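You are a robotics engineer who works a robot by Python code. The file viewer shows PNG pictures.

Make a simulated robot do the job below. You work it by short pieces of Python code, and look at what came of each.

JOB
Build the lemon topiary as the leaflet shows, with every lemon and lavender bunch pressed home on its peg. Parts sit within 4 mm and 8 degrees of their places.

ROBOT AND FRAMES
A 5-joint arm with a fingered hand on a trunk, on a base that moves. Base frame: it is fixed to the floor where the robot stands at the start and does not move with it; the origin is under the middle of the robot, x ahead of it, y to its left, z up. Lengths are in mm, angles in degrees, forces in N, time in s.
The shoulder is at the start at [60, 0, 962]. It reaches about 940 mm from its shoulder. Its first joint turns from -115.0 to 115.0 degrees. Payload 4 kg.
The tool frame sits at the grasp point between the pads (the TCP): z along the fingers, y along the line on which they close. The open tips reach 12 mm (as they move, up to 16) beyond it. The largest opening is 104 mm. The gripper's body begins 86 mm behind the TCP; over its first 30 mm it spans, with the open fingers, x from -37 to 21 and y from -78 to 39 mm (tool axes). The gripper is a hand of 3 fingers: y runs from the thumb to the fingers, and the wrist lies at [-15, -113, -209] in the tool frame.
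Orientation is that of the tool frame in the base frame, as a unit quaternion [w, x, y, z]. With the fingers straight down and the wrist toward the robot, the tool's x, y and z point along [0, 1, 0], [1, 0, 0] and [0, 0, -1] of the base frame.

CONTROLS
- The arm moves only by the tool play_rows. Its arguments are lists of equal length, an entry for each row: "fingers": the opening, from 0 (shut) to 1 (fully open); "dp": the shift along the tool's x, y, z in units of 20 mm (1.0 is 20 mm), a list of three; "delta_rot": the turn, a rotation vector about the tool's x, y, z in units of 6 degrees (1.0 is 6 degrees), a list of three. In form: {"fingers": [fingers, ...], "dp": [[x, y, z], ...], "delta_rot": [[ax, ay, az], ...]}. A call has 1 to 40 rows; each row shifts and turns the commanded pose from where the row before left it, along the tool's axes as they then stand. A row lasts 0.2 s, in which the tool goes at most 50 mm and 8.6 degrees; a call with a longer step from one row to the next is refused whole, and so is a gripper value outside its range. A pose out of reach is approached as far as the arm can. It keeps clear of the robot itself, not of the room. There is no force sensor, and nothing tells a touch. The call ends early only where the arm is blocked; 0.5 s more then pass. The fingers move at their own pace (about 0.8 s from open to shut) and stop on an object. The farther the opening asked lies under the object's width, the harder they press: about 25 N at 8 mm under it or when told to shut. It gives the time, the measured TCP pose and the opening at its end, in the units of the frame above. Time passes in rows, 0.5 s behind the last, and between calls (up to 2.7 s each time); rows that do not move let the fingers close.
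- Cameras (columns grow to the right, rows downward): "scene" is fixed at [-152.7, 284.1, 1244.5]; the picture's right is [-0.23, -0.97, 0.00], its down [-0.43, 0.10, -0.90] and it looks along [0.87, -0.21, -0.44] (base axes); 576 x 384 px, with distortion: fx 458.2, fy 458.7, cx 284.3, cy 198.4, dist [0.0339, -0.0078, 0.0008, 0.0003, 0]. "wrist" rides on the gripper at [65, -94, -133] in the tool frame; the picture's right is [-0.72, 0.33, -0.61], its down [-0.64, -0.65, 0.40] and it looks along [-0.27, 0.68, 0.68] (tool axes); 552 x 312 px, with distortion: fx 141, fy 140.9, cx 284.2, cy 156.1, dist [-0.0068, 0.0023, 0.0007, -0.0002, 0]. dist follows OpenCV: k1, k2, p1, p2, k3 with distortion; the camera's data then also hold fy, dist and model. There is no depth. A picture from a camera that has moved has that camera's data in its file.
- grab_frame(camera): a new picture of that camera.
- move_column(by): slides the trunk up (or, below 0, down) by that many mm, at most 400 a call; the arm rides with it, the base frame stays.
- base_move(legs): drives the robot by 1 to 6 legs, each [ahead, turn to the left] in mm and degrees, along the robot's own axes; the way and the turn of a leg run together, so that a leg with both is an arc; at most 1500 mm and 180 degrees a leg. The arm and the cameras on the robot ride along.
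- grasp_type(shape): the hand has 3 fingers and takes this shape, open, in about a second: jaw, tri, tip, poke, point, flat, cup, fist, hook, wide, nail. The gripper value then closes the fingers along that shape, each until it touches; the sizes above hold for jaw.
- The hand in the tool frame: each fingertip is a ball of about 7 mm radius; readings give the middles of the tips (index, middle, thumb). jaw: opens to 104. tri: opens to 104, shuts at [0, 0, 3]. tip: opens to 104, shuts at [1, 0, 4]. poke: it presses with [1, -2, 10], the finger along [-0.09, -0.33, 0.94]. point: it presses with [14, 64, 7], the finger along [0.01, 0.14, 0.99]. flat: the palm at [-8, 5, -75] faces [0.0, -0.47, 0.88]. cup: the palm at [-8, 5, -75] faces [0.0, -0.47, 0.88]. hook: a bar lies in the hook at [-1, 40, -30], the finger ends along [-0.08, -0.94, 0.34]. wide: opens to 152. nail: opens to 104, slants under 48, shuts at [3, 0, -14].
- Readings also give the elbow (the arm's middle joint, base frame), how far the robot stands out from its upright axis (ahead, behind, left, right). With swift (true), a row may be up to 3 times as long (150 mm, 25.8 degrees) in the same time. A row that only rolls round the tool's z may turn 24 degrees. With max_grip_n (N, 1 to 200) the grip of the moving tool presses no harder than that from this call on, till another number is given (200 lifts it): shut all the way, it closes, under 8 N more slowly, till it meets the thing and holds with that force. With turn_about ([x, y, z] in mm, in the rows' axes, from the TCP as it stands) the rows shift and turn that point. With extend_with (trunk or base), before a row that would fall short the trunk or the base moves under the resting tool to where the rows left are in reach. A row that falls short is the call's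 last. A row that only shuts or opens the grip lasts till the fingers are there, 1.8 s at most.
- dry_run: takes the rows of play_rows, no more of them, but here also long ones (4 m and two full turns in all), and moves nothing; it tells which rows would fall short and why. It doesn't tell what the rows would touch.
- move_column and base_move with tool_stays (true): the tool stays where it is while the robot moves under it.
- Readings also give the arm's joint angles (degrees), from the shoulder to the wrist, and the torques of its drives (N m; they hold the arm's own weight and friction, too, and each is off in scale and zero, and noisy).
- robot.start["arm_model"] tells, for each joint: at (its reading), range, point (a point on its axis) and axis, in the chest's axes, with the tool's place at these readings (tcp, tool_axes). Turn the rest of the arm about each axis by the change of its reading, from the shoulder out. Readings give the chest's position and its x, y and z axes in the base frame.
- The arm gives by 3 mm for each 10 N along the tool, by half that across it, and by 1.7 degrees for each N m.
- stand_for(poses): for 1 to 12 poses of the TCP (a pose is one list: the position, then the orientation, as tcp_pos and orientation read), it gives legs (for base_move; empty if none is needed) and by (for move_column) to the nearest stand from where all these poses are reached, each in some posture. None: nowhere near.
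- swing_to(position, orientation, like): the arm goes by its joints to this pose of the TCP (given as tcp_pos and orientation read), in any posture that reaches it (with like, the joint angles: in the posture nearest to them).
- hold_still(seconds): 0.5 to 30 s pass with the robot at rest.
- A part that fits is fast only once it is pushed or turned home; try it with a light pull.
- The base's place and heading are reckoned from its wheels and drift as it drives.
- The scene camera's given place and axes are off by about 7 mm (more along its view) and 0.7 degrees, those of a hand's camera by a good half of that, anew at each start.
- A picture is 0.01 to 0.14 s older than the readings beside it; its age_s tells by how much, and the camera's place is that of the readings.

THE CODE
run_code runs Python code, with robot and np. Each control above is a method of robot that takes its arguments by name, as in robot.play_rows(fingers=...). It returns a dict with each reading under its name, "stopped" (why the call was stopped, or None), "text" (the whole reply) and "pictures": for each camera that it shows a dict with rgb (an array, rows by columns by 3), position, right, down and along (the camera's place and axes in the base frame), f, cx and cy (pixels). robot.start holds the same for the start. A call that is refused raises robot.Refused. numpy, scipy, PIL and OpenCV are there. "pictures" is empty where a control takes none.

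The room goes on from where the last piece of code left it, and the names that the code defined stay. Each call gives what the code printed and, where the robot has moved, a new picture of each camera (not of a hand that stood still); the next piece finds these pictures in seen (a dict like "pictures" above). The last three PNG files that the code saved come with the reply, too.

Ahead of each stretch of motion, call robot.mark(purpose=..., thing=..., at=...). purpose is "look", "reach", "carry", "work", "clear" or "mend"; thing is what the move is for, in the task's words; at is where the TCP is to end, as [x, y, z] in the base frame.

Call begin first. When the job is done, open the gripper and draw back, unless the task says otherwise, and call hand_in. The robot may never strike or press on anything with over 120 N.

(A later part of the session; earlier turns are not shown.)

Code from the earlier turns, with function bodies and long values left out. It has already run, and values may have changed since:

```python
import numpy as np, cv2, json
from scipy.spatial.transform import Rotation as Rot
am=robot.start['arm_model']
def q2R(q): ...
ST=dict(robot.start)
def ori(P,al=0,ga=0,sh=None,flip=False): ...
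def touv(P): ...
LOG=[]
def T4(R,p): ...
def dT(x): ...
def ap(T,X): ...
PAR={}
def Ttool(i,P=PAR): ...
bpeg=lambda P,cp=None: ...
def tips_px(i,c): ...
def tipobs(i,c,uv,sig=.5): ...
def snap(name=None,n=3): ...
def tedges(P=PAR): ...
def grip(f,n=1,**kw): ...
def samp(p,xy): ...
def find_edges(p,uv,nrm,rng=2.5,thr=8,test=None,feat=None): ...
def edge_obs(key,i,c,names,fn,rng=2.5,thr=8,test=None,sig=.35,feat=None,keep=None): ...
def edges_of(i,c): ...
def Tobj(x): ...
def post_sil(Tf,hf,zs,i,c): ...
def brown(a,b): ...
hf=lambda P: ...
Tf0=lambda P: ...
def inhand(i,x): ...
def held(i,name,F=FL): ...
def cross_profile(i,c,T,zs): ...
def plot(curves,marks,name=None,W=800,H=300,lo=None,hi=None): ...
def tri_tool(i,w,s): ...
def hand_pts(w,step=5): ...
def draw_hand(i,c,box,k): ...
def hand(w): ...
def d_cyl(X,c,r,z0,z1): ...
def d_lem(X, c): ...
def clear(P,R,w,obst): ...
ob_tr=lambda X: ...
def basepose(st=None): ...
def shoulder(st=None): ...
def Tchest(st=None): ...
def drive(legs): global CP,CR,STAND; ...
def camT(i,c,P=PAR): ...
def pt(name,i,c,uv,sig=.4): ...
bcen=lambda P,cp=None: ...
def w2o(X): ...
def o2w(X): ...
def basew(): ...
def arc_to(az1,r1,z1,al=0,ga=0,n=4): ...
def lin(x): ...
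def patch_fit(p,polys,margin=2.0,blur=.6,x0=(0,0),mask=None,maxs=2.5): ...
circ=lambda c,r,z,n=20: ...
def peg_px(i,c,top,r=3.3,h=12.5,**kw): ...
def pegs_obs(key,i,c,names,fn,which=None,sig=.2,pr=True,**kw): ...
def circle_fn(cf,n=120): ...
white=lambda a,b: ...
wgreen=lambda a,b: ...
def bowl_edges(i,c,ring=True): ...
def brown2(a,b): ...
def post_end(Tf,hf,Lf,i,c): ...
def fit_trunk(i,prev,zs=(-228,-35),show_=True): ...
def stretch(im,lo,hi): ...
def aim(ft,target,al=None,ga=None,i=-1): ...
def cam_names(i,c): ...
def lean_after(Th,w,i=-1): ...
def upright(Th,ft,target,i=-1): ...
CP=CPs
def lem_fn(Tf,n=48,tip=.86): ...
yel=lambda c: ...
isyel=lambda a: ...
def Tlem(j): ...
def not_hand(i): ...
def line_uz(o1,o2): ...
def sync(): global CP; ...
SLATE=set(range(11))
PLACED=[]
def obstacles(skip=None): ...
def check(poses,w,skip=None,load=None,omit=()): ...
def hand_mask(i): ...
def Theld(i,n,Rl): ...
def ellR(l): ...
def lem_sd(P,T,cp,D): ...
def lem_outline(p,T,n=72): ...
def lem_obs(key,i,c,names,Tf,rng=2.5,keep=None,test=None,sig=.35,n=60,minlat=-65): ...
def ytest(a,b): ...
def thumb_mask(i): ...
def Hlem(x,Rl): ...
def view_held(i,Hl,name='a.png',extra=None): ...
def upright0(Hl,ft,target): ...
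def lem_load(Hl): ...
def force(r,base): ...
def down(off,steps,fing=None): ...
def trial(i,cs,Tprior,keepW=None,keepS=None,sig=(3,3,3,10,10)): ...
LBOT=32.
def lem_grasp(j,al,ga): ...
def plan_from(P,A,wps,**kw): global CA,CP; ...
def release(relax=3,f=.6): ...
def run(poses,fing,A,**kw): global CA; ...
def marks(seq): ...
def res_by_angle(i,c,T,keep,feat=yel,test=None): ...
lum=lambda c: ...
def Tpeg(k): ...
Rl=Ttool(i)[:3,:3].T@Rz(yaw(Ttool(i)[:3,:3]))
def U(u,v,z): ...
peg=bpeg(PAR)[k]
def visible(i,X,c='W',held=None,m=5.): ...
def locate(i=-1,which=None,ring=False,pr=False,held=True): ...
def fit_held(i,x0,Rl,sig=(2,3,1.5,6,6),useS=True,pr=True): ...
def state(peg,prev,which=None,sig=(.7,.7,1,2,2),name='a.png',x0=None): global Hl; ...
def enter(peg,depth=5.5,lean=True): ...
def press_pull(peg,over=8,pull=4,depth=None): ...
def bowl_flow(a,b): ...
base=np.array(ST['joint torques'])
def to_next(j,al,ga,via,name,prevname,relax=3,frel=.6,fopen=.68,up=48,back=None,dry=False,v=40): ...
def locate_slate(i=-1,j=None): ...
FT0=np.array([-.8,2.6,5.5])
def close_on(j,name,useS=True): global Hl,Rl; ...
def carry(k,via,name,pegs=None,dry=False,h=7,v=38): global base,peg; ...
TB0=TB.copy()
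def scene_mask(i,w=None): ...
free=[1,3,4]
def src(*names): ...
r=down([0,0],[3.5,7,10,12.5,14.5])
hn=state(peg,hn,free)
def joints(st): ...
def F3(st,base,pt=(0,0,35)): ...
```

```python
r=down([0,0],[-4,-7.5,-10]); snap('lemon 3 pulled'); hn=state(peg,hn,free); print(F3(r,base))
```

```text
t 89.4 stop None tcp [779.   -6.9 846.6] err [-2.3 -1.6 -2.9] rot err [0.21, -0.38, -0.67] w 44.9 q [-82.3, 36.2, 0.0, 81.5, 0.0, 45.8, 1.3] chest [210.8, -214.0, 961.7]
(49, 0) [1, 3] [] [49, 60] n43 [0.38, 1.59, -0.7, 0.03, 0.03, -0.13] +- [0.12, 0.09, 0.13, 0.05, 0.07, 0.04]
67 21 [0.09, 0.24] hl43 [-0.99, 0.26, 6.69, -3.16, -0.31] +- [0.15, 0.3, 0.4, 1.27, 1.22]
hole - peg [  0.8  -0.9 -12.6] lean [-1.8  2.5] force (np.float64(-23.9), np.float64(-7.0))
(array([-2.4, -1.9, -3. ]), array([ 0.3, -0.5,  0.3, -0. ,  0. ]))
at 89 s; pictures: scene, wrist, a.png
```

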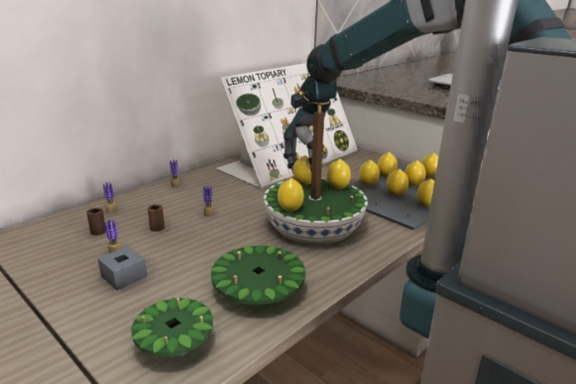

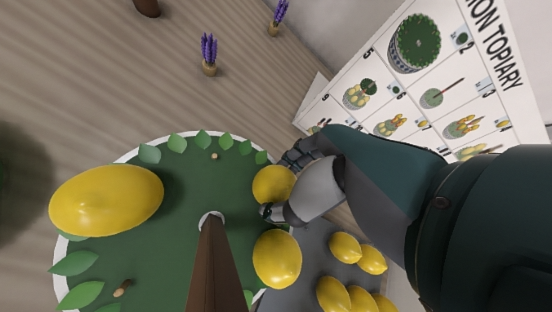

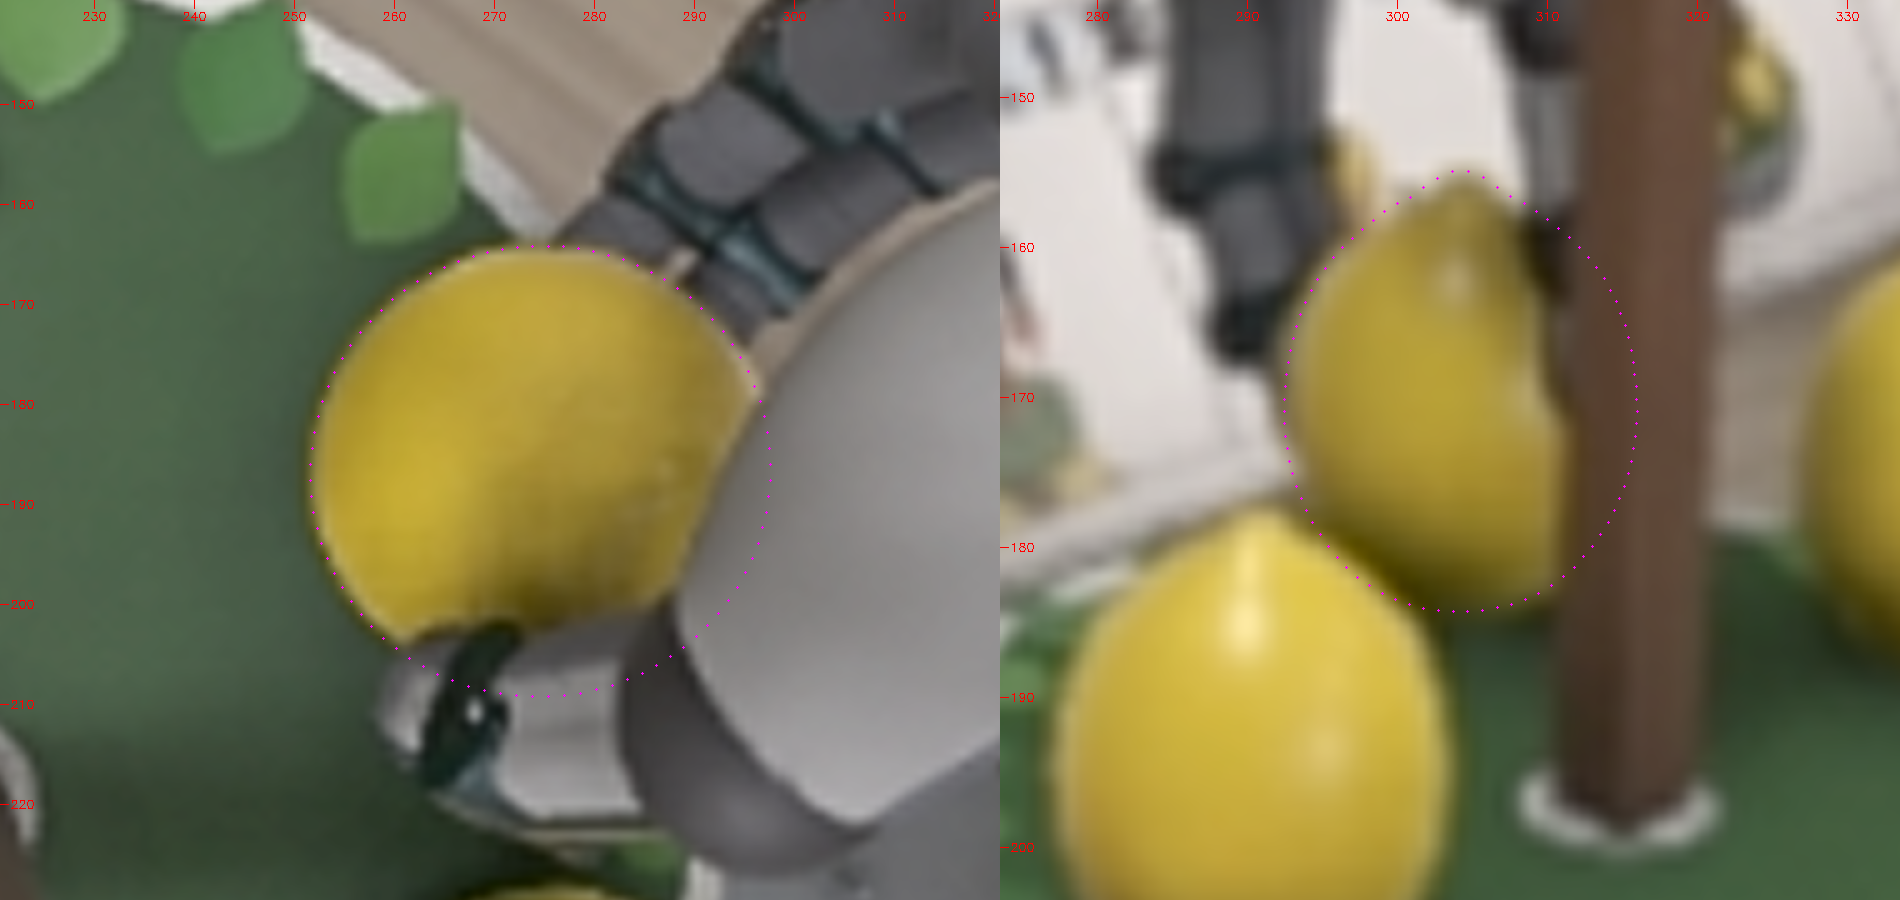

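```python
PLACED.append(Tpeg(0)(PAR)[:3,3])
print([ (touv(p).round(), p[2].round(1)) for p in bpeg(PAR)], touv(o2w(CP)))
print({j:touv(PAR['L%d'%j]).round() for j in SLATE})
via=[(U(660,-500,905),0,22)]
G=to_next(1,0,23,via,'lemon 4','lemon 3',relax=3,frel=.66,fopen=.68,dry=True); print(G,touv(o2w(G)))
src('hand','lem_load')
```

```text
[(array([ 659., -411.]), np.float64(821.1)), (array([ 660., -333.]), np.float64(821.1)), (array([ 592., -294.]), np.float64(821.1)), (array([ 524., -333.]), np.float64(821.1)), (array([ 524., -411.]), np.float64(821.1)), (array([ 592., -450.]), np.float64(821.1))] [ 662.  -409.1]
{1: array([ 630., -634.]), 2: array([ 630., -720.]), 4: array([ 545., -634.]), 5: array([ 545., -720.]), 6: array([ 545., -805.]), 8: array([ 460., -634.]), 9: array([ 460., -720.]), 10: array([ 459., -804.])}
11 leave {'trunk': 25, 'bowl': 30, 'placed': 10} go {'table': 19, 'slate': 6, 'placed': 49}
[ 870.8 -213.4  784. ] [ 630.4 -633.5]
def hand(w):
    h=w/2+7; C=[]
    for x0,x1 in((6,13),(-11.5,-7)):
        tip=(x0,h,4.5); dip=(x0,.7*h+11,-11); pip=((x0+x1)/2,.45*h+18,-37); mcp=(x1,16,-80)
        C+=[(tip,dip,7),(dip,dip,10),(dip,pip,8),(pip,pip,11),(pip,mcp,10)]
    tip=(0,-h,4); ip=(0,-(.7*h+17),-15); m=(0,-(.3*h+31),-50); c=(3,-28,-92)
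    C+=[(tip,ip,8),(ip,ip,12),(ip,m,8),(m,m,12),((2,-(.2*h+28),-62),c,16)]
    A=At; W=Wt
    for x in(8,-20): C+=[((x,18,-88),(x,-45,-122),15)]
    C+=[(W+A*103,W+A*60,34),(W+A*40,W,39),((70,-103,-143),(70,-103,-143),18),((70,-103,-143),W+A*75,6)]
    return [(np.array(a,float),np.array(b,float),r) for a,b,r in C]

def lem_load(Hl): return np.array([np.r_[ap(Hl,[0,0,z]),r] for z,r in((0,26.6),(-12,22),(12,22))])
at 89 s; pictures: none, as the robot has not moved
```

```python
to_next(1,0,23,via,'lemon 4','lemon 3',relax=3,frel=.66,fopen=.68)
```

```text
11 leave {'trunk': 25, 'bowl': 30, 'placed': 10} go {'table': 19, 'slate': 6, 'placed': 49}
t 94.2 stop None tcp [ 868.3 -213.7  784.3] err [-2.5 -0.3  0.3] rot err [-0.01, 0.02, -0.09] w 69.4 q [-61.5, 48.0, 0.0, 71.3, 0.0, 46.8, 0.1] chest [210.7, -213.9, 961.8]
[60, 0, 49, 42, 19, 0, 0, 4] (0, 0) n44 [0.76, 1.37, 0.05, -0.04, 0.04, -0.01] +- [0.08, 0.1, 0.16, 0.09, 0.08, 0.05]
lemon in tool [-1.3  2.8  4.9]
at 94 s; pictures: scene, wrist, a.png
```

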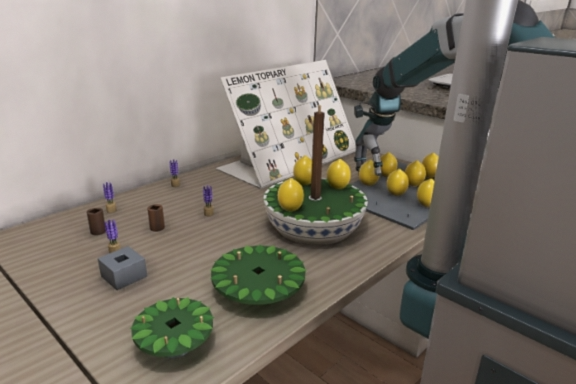

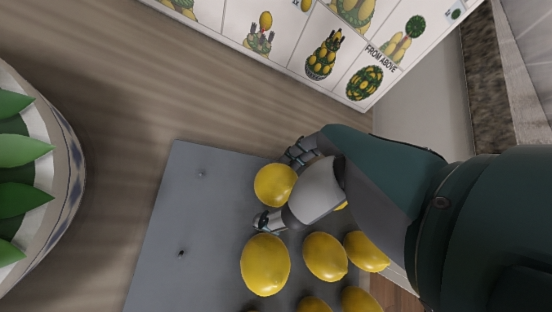

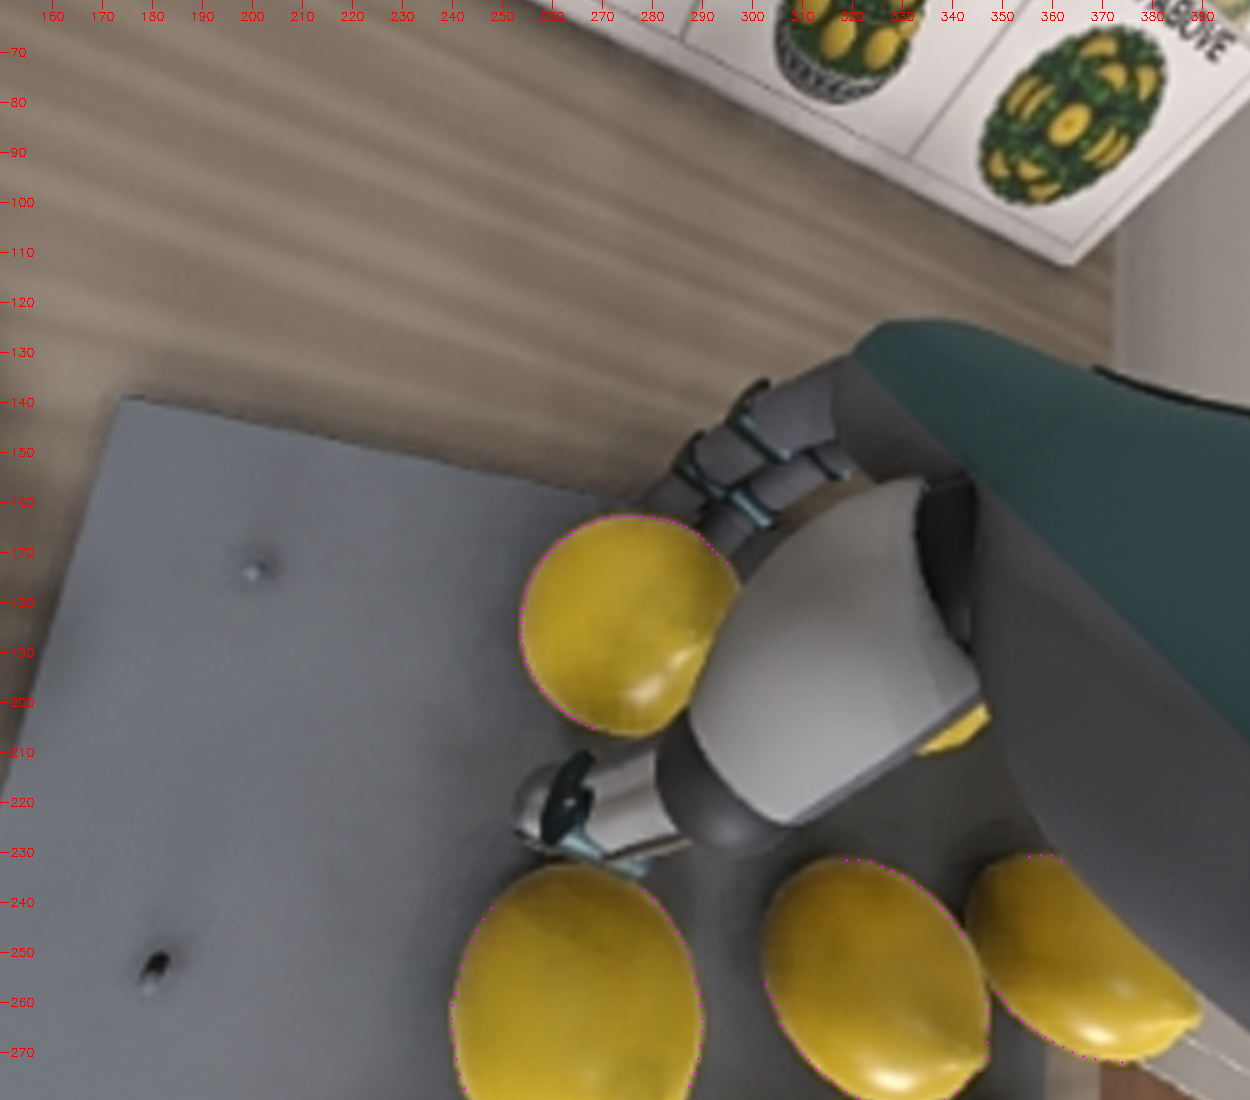

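```python
hn=close_on(1,'lemon 4',useS=False)
for via in ([U(690,-520,915),U(715,-400,915),U(690,-345,905)],[U(690,-520,915),U(730,-420,920),U(725,-345,915)],[U(690,-520,915),U(740,-440,925),U(745,-360,925),U(700,-325,910)]):
    carry(1,via,'lemon 4',dry=True)
```

```text
shift [0. 0. 0.]
t 96.2 stop None tcp [ 868.5 -213.9  784.6] err [-2.3 -0.5  0.6] rot err [-0.01, 0.02, -0.08] w 44.3 q [-61.5, 47.9, 0.0, 71.3, 0.0, 46.7, 0.1] chest [210.7, -213.9, 961.8]
[[6.3, 32.1, 3.9], [-10.2, 31.2, 4.7], [-0.5, -29.0, 3.2]]
[0, 52, 42, 19, 0, 0, 4] (0, 0) n45 [1.43, 1.68, 0.0, -0.01, 0.03, 0.03] +- [0.19, 0.12, 0.27, 0.1, 0.09, 0.06]
before, in tool [-1.8  2.4  5.2]
65 0 [0.08] hl45 [-1.54, 1.52, 5.69, -1.72, -1.56] +- [0.23, 0.53, 0.73, 2.57, 1.97]
bottom moved [-0.1 -0.8 -0.1]
(array([740.3,  60.2, 866. ]), np.float64(1.8766955577906297), np.float64(24.512407336543617))
14 {'trunk': 29, '*trunk': 42, 'bowl': 33, '*bowl': 17, 'table': 41, '*table': 24, 'slate': 32, '*slate': 33, 'placed': 27, '*placed': 26}
(array([740.3,  60.2, 866. ]), np.float64(1.8766955577906297), np.float64(24.512407336543617))
15 {'trunk': 29, '*trunk': 42, 'bowl': 33, '*bowl': 17, 'table': 41, '*table': 24, 'slate': 32, '*slate': 33, 'placed': 27, '*placed': 27}
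(array([740.3,  60.2, 866. ]), np.float64(1.8766955577906297), np.float64(24.512407336543617))
15 {'trunk': 29, '*trunk': 42, 'bowl': 33, '*bowl': 17, 'table': 42, '*table': 25, 'slate': 32, '*slate': 33, 'placed': 27, '*placed': 27}
at 96 s; pictures: scene, wrist, a.png
```

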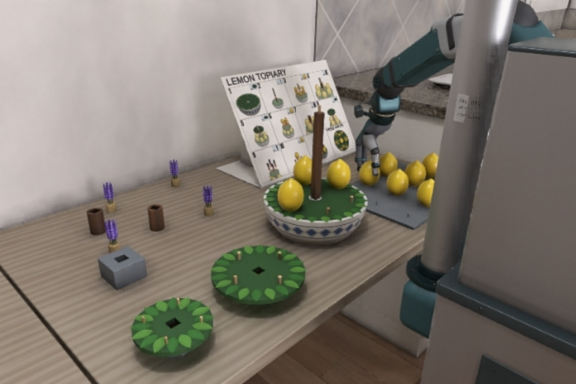

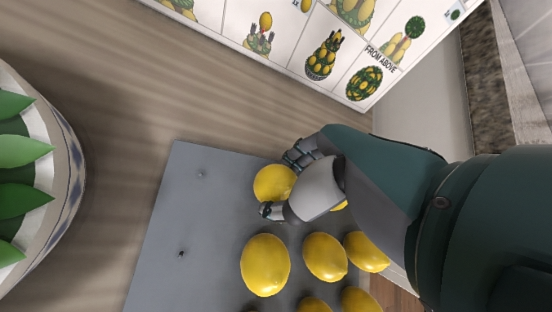

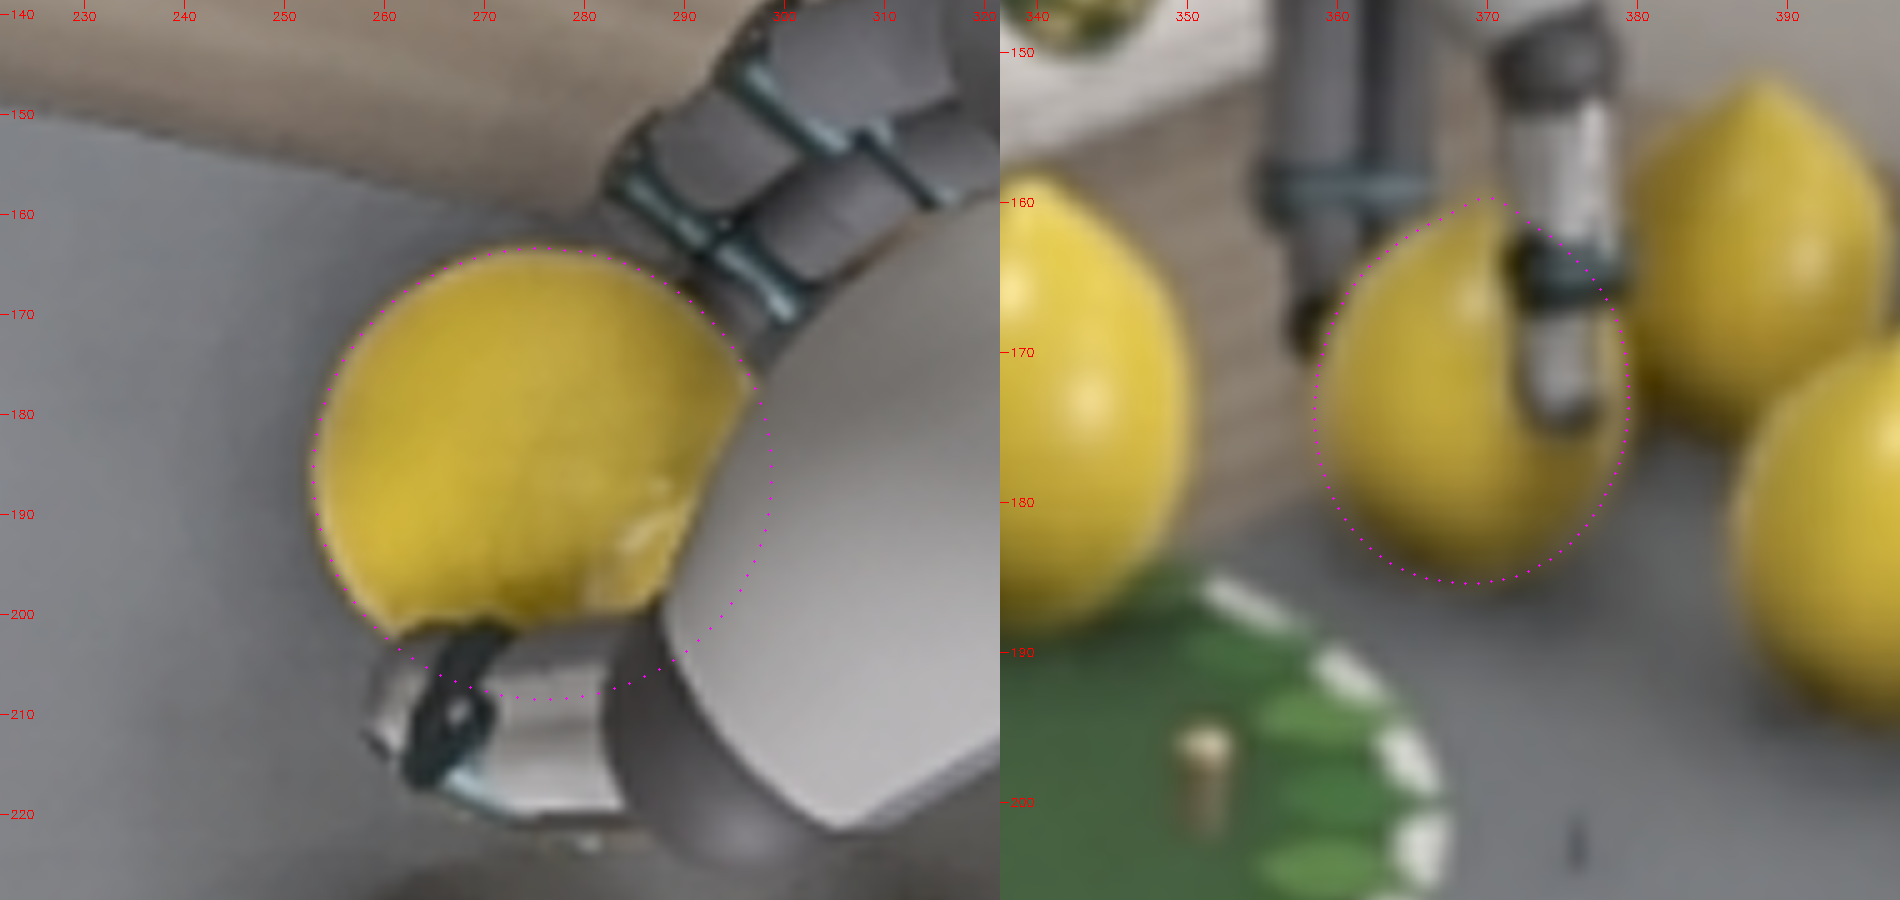

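```python
x=PAR[hn].copy(); x[3:]*=.5; Hl=Hlem(x,Rl)
free=[3,4]
carry(1,[U(690,-520,915),U(725,-415,918),U(705,-345,910)],'lemon 4'); hn=state(peg,hn,free)
```

```text
(array([740. ,  60.3, 866. ]), np.float64(0.9259778487719615), np.float64(23.739739331133737))
14 {'trunk': 29, '*trunk': 42, 'bowl': 33, '*bowl': 17, 'table': 42, '*table': 25, 'slate': 32, '*slate': 33, 'placed': 27, '*placed': 27}
t 100.1 stop None tcp [739.4  58.7 865.5] err [-0.6 -1.6 -0.5] rot err [0.19, 0.04, -0.35] w 45.6 q [-89.6, 36.5, 0.0, 77.5, 0.0, 52.7, 3.9] chest [210.8, -213.8, 961.8]
[[5.9, 31.0, 3.8], [-11.1, 29.7, 4.0], [0.0, -29.5, 3.3]]
(48, 0) [3, 4] [0, 3] [23, 60, 20] n46 [1.21, 1.1, -0.96, -0.05, -0.1, -0.03] +- [0.12, 0.12, 0.18, 0.07, 0.06, 0.05]
62 26 [0.1, 0.22] hl46 [-1.22, 0.94, 5.72, -3.09, 0.24] +- [0.14, 0.27, 0.36, 1.32, 1.27]
hole - peg [-0.6 -1.7  6.4] lean [-0.1  2.4] force (np.float64(0.0), np.float64(0.0))
at 100 s; pictures: scene, wrist, a.png
```

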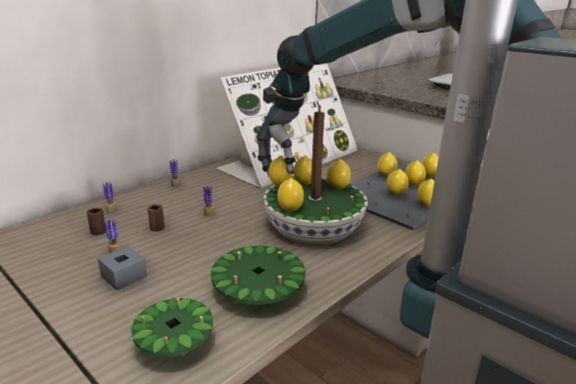

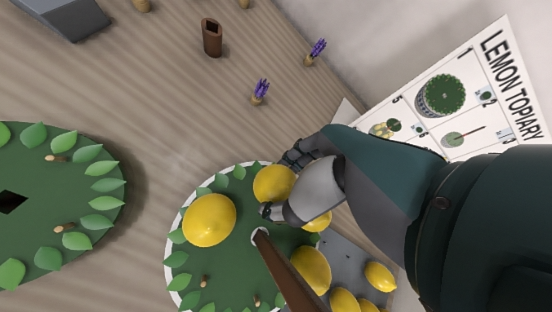

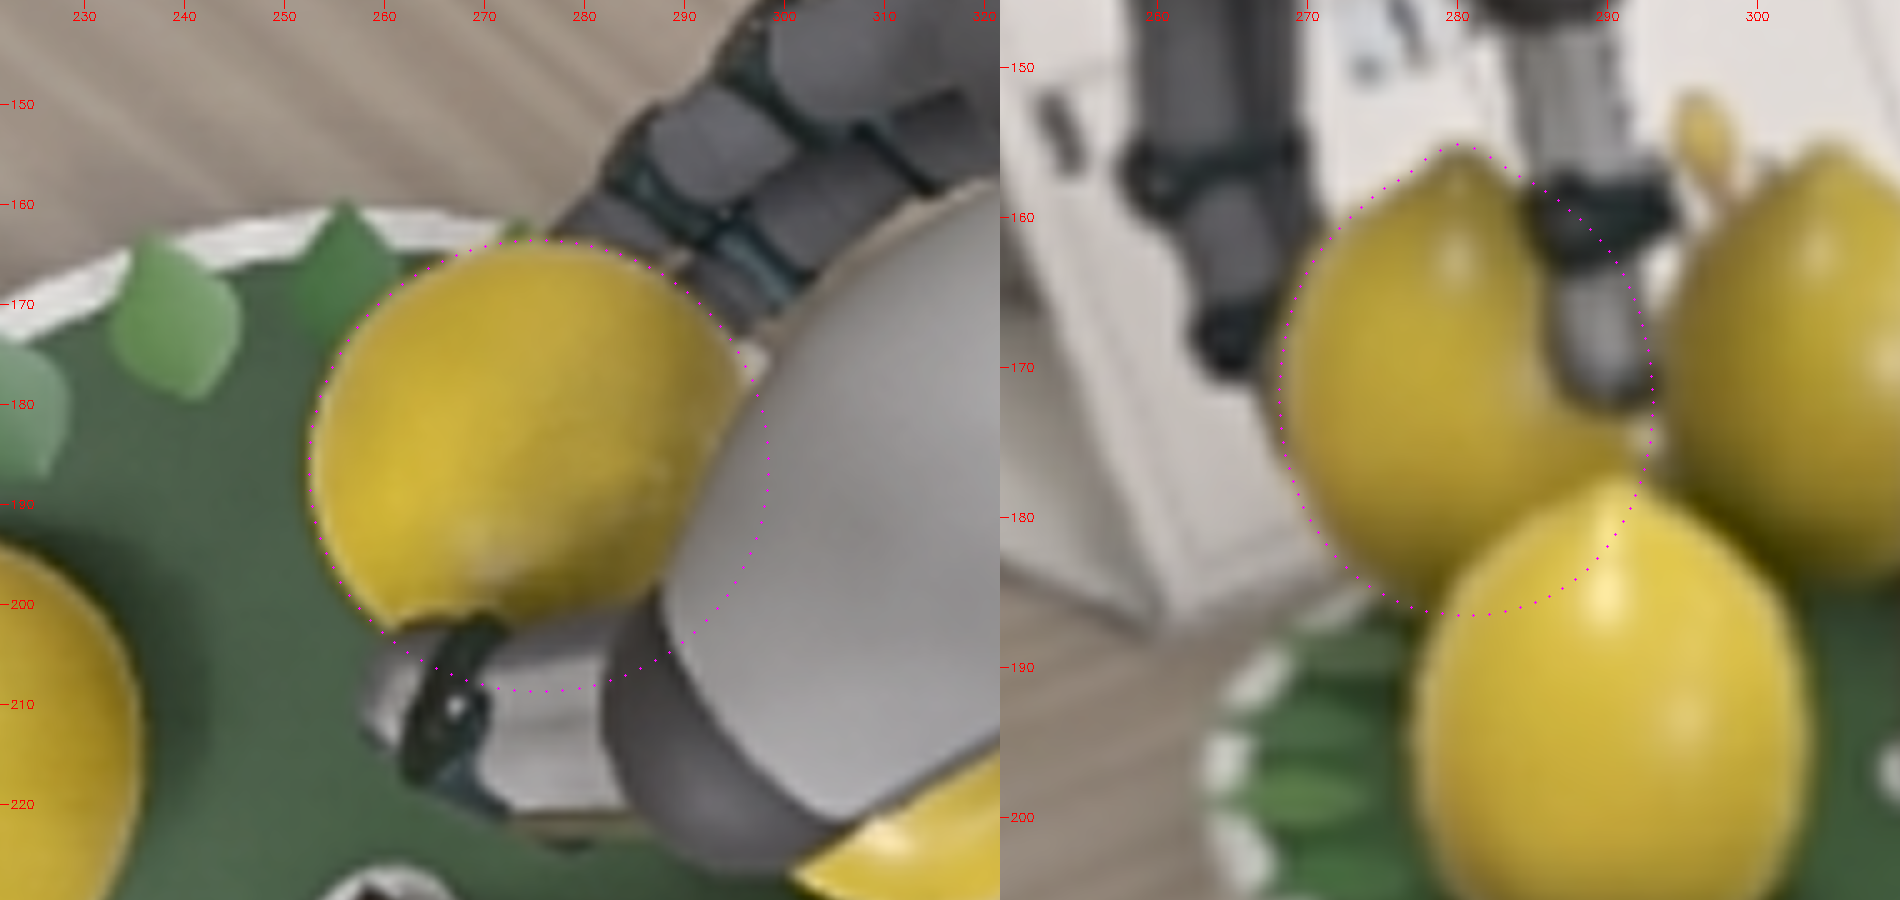

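```python
robot.mark(purpose='work',thing='lemon 4 onto its bowl peg',at=(CP+[1,1,-26]).tolist())
r=enter(peg+[.4,-.7,0],depth=5.5,lean=False); snap('lemon 4 entered'); hn=state(peg,hn,free); print(F3(r,base))
```

```text
shift [ 1.   1.  -2.4] [0. 0.]
t 101.5 stop None tcp [740.8  59.8 853.9] err [-0.2 -1.4 -0.2] rot err [0.07, 0.11, -0.42] w 45.5 q [-89.6, 37.6, 0.0, 77.6, 0.0, 51.5, 3.9] chest [210.5, -213.9, 961.8]
(41, 0) [3] [0, 3] [27, 60, 24] n47 [0.26, 1.59, 0.15, -0.04, -0.11, 0.03] +- [0.1, 0.1, 0.17, 0.07, 0.06, 0.04]
61 25 [0.1, 0.2] hl47 [-1.18, 0.77, 5.96, -3.45, 0.91] +- [0.14, 0.28, 0.37, 1.34, 1.27]
hole - peg [ 1.5 -1.6 -5.4] lean [0.3 3.1] force (np.float64(-26.1), np.float64(-0.1))
(array([-1.7, -0.8,  0.9]), array([ 0. ,  0.6, -0.4,  0.1,  0. ]))
at 102 s; pictures: scene, wrist, a.png
```

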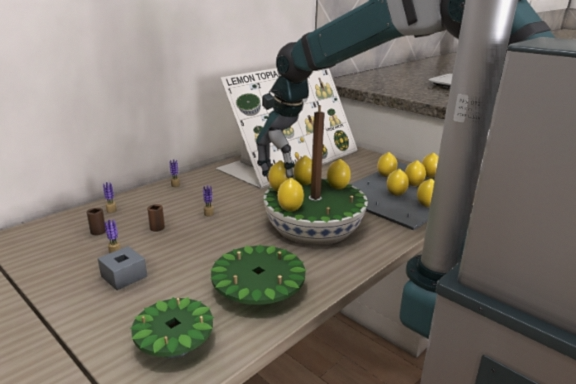

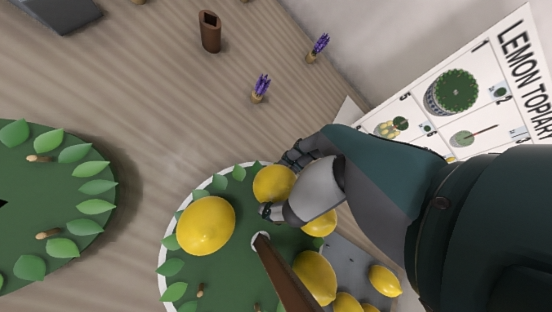

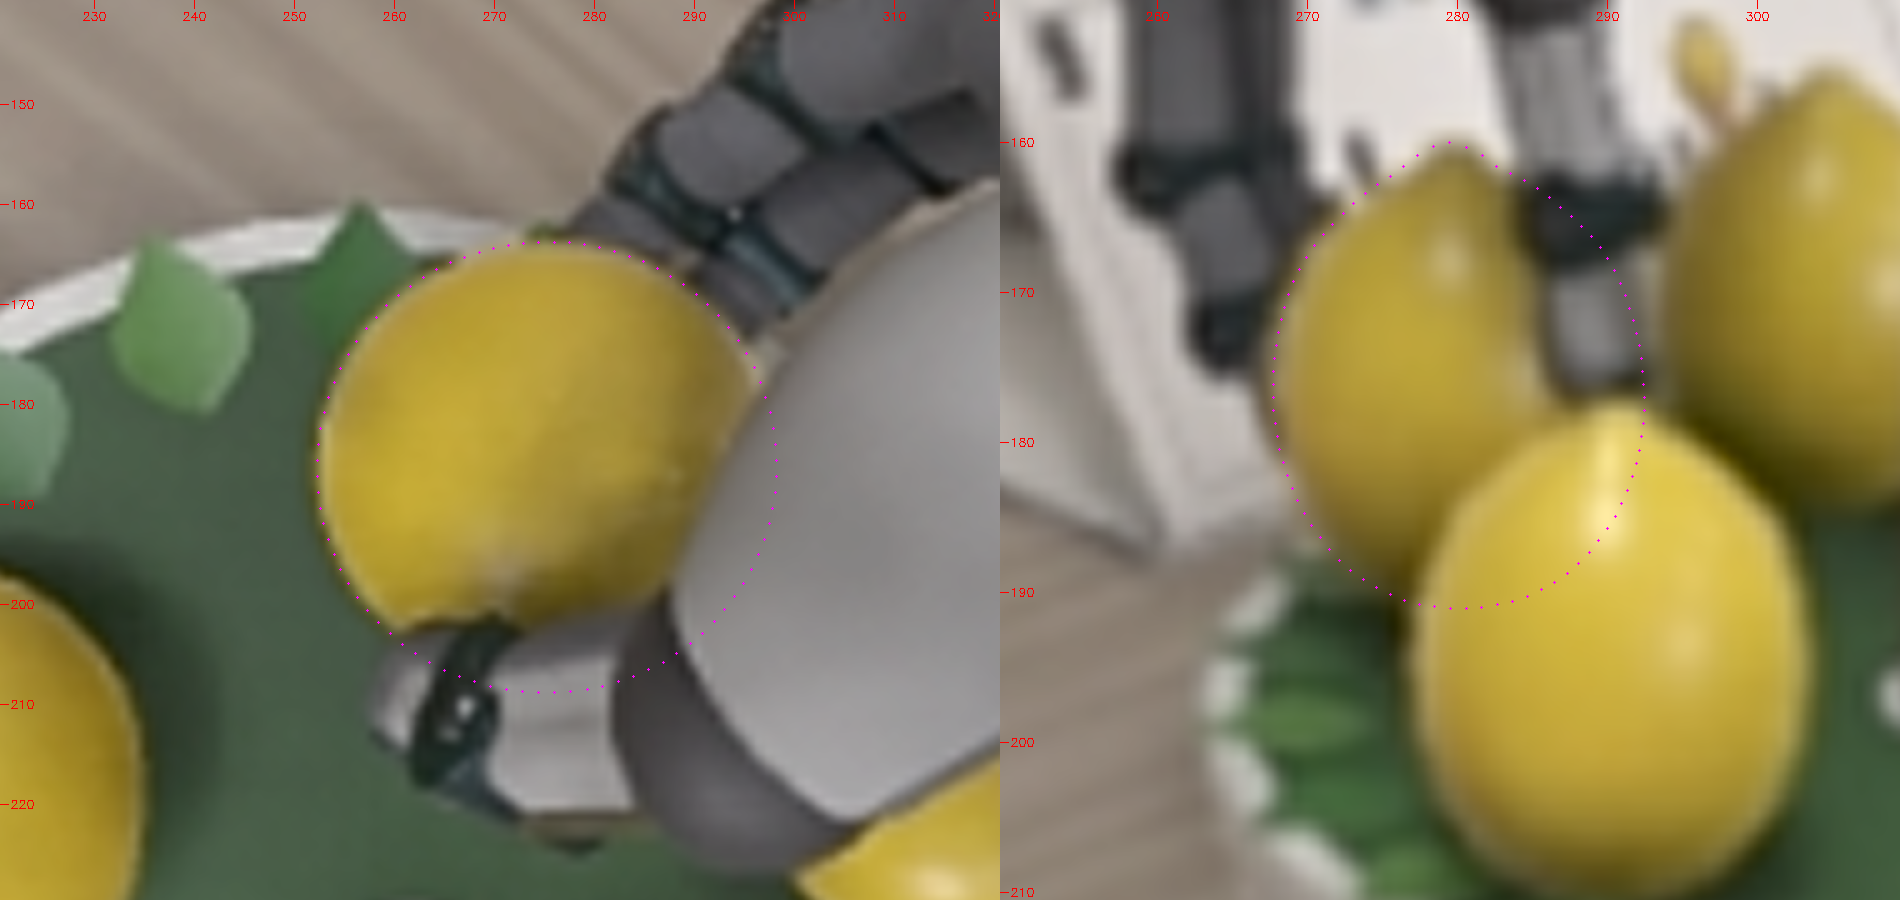

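```python
def press_check(name,dz,past=6.8,pull=3.6,off=(0,0)):
    """press to `past` mm beyond home (dz from here), read the load, then pull lightly"""
    global hn
    D=dz+past; e0=(np.array(ST['tcp_pos'])-CP)[2]
    r=down(off,[D*.25,D*.5,D*.7,D*.87,D]); snap(name+' pressed'); hn=state(peg,hn,free); e=(np.array(r['tcp_pos'])-CP)[2]-e0; F=F3(r,base)[0]; print('give',round(e,1),'F',F)
    z=(ap(Ttool(len(LOG)-1)@Hl,[0,0,-LBOT])-peg)[2]
    if z>-11.3 or e<3.5: print('NOT HOME?'); return False
    u=.5*(e+past)+pull
    r=down([0,0],[-u*.4,-u*.75,-u]); snap(name+' pulled'); hn=state(peg,hn,free); print('give',round((np.array(r['tcp_pos'])-CP)[2]-e0,1),'F',F3(r,base)[0]); return True
press_check('lemon 4',7.4,off=(-.4,.3))
```

```text
t 102.9 stop None tcp [739.4  61.5 844. ] err [-1.2 -0.   4.1] rot err [0.42, -0.23, -0.44] w 46.1 q [-89.8, 38.1, 0.0, 78.5, 0.0, 49.8, 4.1] chest [211.6, -214.1, 962.0]
(41, 0) [3] [0, 3] [20, 60, 28] n48 [0.0, 1.9, -0.23, -0.05, -0.14, 0.08] +- [0.09, 0.09, 0.16, 0.07, 0.06, 0.04]
60 22 [0.09, 0.21] hl48 [-2.19, -0.41, 6.13, -4.55, 1.11] +- [0.15, 0.32, 0.45, 1.72, 1.35]
hole - peg [  0.6  -1.9 -14.1] lean [-0.4  3.9] force (np.float64(-27.7), np.float64(8.9))
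give 4.3 F [-0.5 -3.4  9.4]
t 104.0 stop None tcp [739.5  59.6 846.2] err [-1.1 -1.9 -2.8] rot err [0.03, 0.0, -0.46] w 45.2 q [-89.7, 37.8, 0.0, 78.6, 0.0, 50.3, 4.0] chest [212.9, -213.4, 962.1]
(41, 0) [3] [0, 3] [20, 60, 27] n49 [1.29, 0.93, -0.21, -0.06, -0.07, 0.03] +- [0.1, 0.09, 0.17, 0.07, 0.06, 0.05]
61 21 [0.08, 0.13] hl49 [-2.06, 0.66, 6.53, -4.71, -1.31] +- [0.14, 0.32, 0.45, 1.74, 1.39]
hole - peg [  1.4  -1.3 -12.9] lean [-2.4  3.1] force (np.float64(-31.8), np.float64(-7.9))
give -2.6 F [-1.4 -2.6 -4.4]
at 104 s; pictures: scene, wrist, a.png
```

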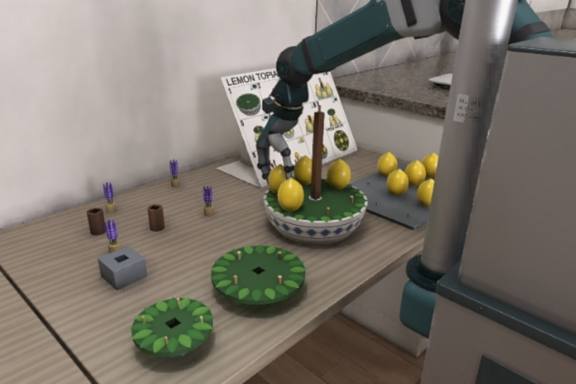

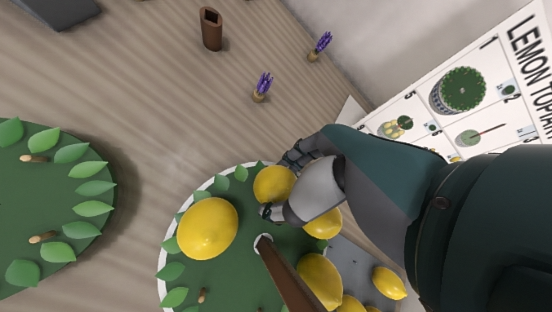

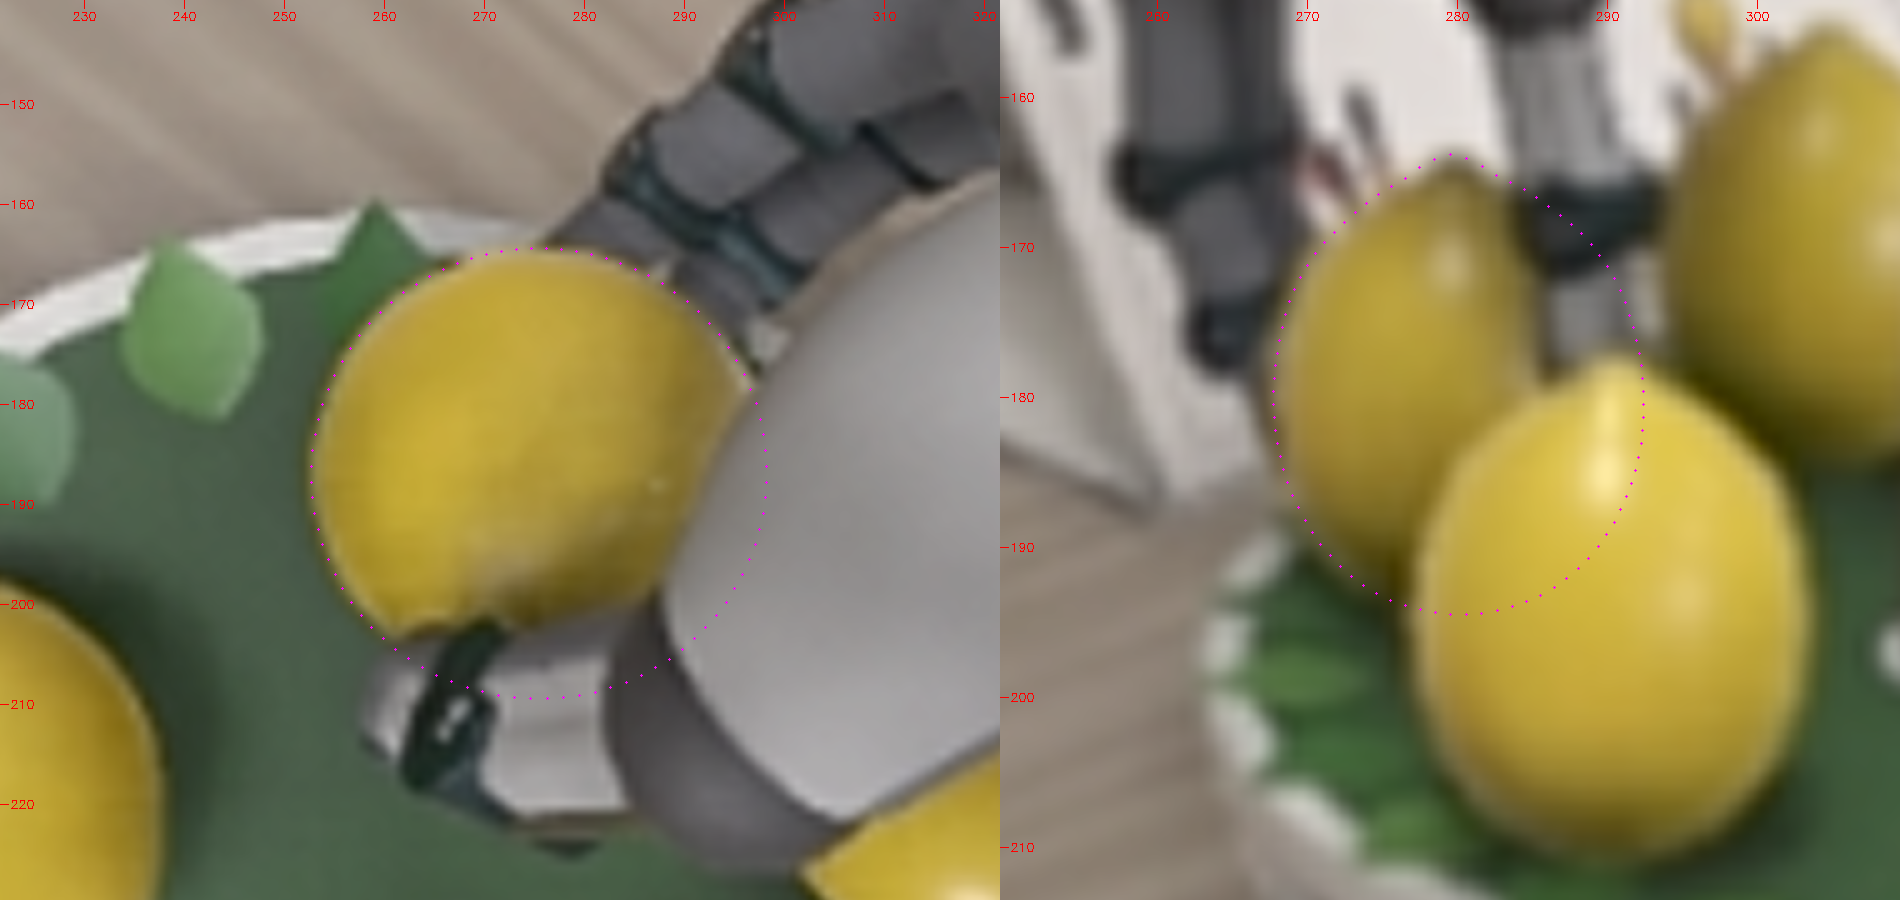

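```python
PLACED.append(Tpeg(1)(PAR)[:3,3])
def pose_at(c,al,ga,ft=None):
    ft=FT0 if ft is None else ft; c=w2o(c); P=c.copy()
    for k in range(3): P=c-ori(P,al,ga)@ft
    return P,ori(P,al,ga)
for k in (3,4):
    for ga in (0,-10):
        for al in (-12,0,12):
            c=Tpeg(k)(PAR)[:3,3]; ps=[pose_at(c+[0,0,dz],al,ga) for dz in (0,20,45)]
            print(k,al,ga,check(ps,66),{j:check([pose_at(np.r_[PAR['L%d'%j],PAR['lz'][0]],al,ga)],70,skip=j).get('slate') for j in (4,8)})
```

```text
3 -12 0 {'trunk': 33, 'bowl': 24, 'placed': 6} {4: 8, 8: 12}
3 0 0 {'trunk': 22, 'bowl': 25, 'placed': 11} {4: 17, 8: 20}
3 12 0 {'trunk': 20, 'bowl': 23, 'placed': 20} {4: 15, 8: 13}
3 -12 -10 {'trunk': 32, 'bowl': 17, 'placed': 8} {4: 6, 8: 15}
3 0 -10 {'trunk': 25, 'bowl': 18, 'placed': 12} {4: 13, 8: 21}
3 12 -10 {'trunk': 22, 'bowl': 18, 'placed': 19} {4: 20, 8: 18}
4 -12 0 {'trunk': 19, 'bowl': 24, 'placed': 12} {4: 8, 8: 12}
4 0 0 {'trunk': 27, 'bowl': 25, 'placed': 7} {4: 17, 8: 20}
4 12 0 {'trunk': 42, 'bowl': 23, 'placed': 8} {4: 15, 8: 13}
4 -12 -10 {'trunk': 24, 'bowl': 17, 'placed': 12} {4: 6, 8: 15}
4 0 -10 {'trunk': 31, 'bowl': 17, 'placed': 8} {4: 13, 8: 21}
4 12 -10 {'trunk': 40, 'bowl': 17, 'placed': 8} {4: 20, 8: 18}
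at 104 s; pictures: none, as the robot has not moved
```

```python
via=[(U(715,-350,918),1,23.5),(U(712,-430,922),1,22),(U(620,-560,905),3,10)]
G=to_next(4,5,0,via,'lemon 5','lemon 4',relax=3,frel=.66,fopen=.68,dry=True)
```

```text
15 leave {'trunk': 32, 'bowl': 29, 'placed': 8} go {'table': 33, 'slate': 5, 'placed': 49}
at 104 s; pictures: none, as the robot has not moved
```

```python
to_next(4,5,0,via,'lemon 5','lemon 4',relax=3,frel=.66,fopen=.68)
```

```text
15 leave {'trunk': 32, 'bowl': 29, 'placed': 8} go {'table': 33, 'slate': 5, 'placed': 49}
t 108.9 stop None tcp [ 794.7 -256.3  783.4] err [-1.2  1.3 -0. ] rot err [0.37, 0.02, -0.54] w 69.3 q [-57.0, 26.9, 0.0, 115.3, 0.0, 0.6, 9.0] chest [212.7, -213.4, 962.2]
[27, 54, 0, 0, 46, 34, 0] (7, 0) n50 [1.7, 0.53, -0.58, -0.01, -0.02, -0.07] +- [0.07, 0.06, 0.11, 0.07, 0.08, 0.03]
lemon in tool [-3.   3.7  6.6]
at 109 s; pictures: scene, wrist, a.png
```

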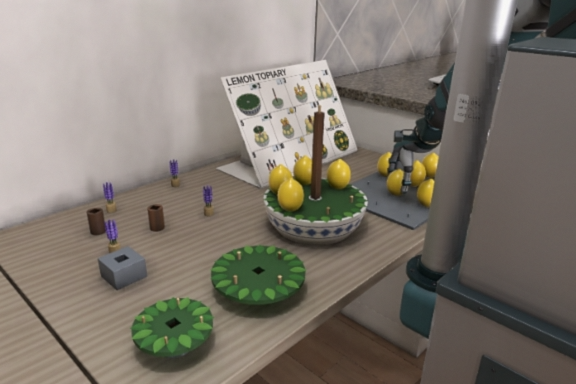

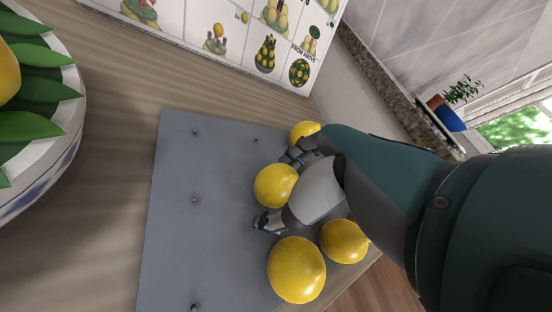

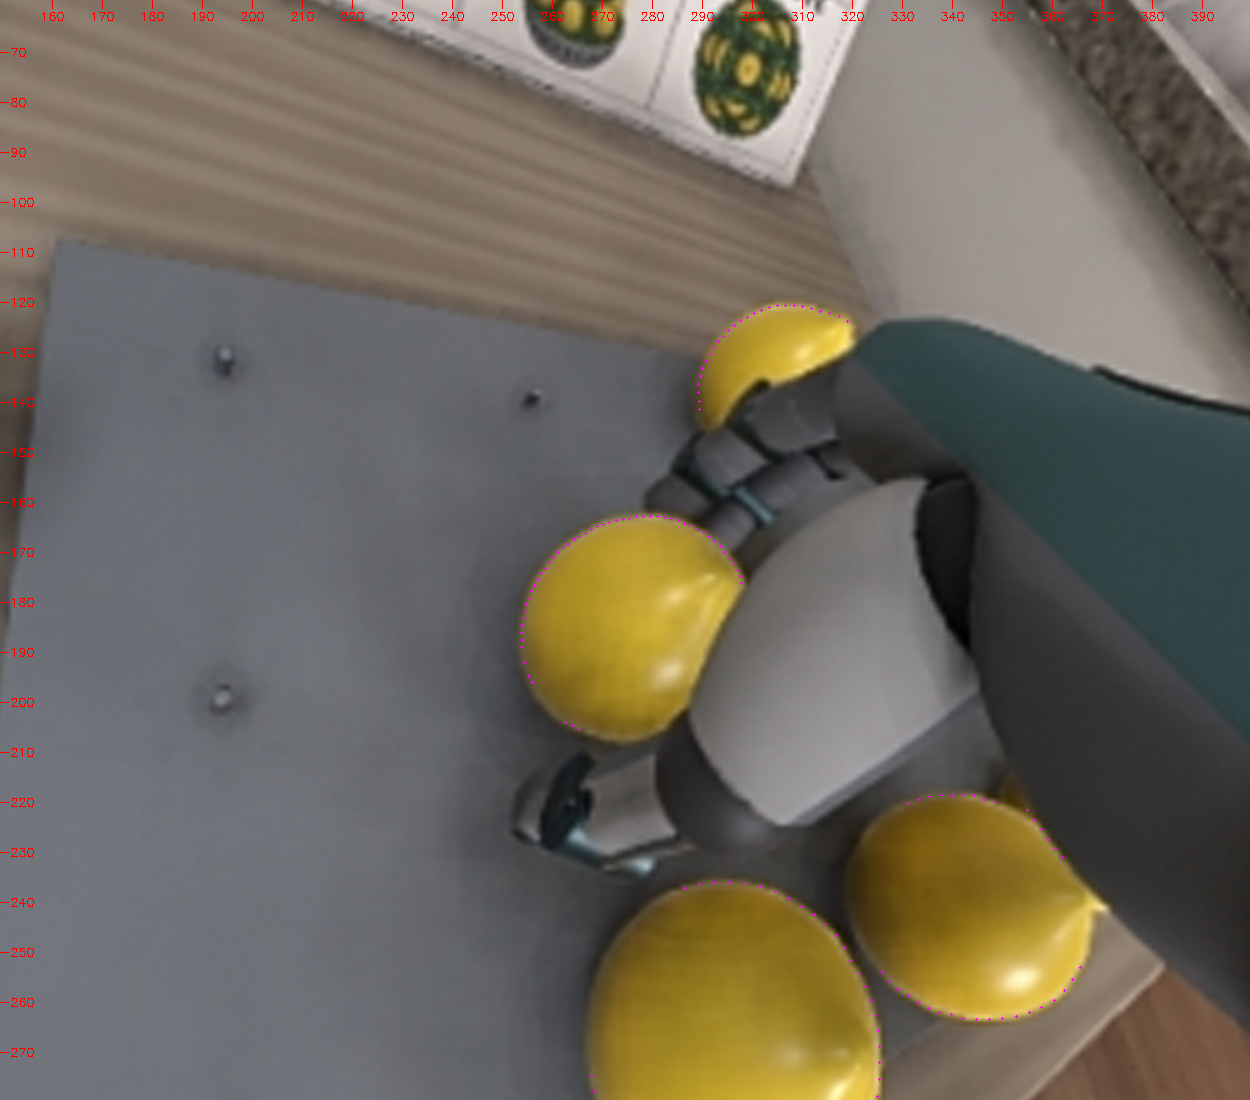

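```python
TB=np.array(TB0,float).copy()
hn=close_on(4,'lemon 5',useS=True)
carry(3,[U(510,-520,905),U(495,-410,912)],'lemon 5',dry=True)
```

```text
shift [ 0.8 -2.3 -0.3]
t 110.6 stop None tcp [ 796.5 -259.1  784.2] err [-0.2  0.8  1.1] rot err [0.35, -0.14, -0.32] w 43.8 q [-56.7, 27.0, 0.0, 114.8, 0.0, 0.8, 8.8] chest [212.6, -213.4, 962.2]
[[5.7, 32.2, 4.4], [-10.6, 30.8, 2.8], [-1.7, -27.7, 3.4]]
[26, 0, 0, 49, 35, 0] (7, 0) n51 [0.85, 0.03, 0.01, -0.05, 0.02, -0.01] +- [0.16, 0.06, 0.15, 0.08, 0.08, 0.03]
before, in tool [-0.3  1.2  6.7]
67 23 [0.1, 0.23] hl51 [-0.29, 1.11, 5.42, -1.22, -2.58] +- [0.2, 0.46, 0.6, 1.22, 1.54]
bottom moved [ 1.2 -1.   1.3]
(array([623.3, -12. , 865.6]), np.float64(6.607656880981177), np.float64(2.541433062580288))
13 {'trunk': 22, '*trunk': 41, 'bowl': 42, '*bowl': 17, 'table': 51, '*table': 24, 'slate': 28, '*slate': 33, 'placed': 23, '*placed': 27}
at 111 s; pictures: scene, wrist, a.png
```

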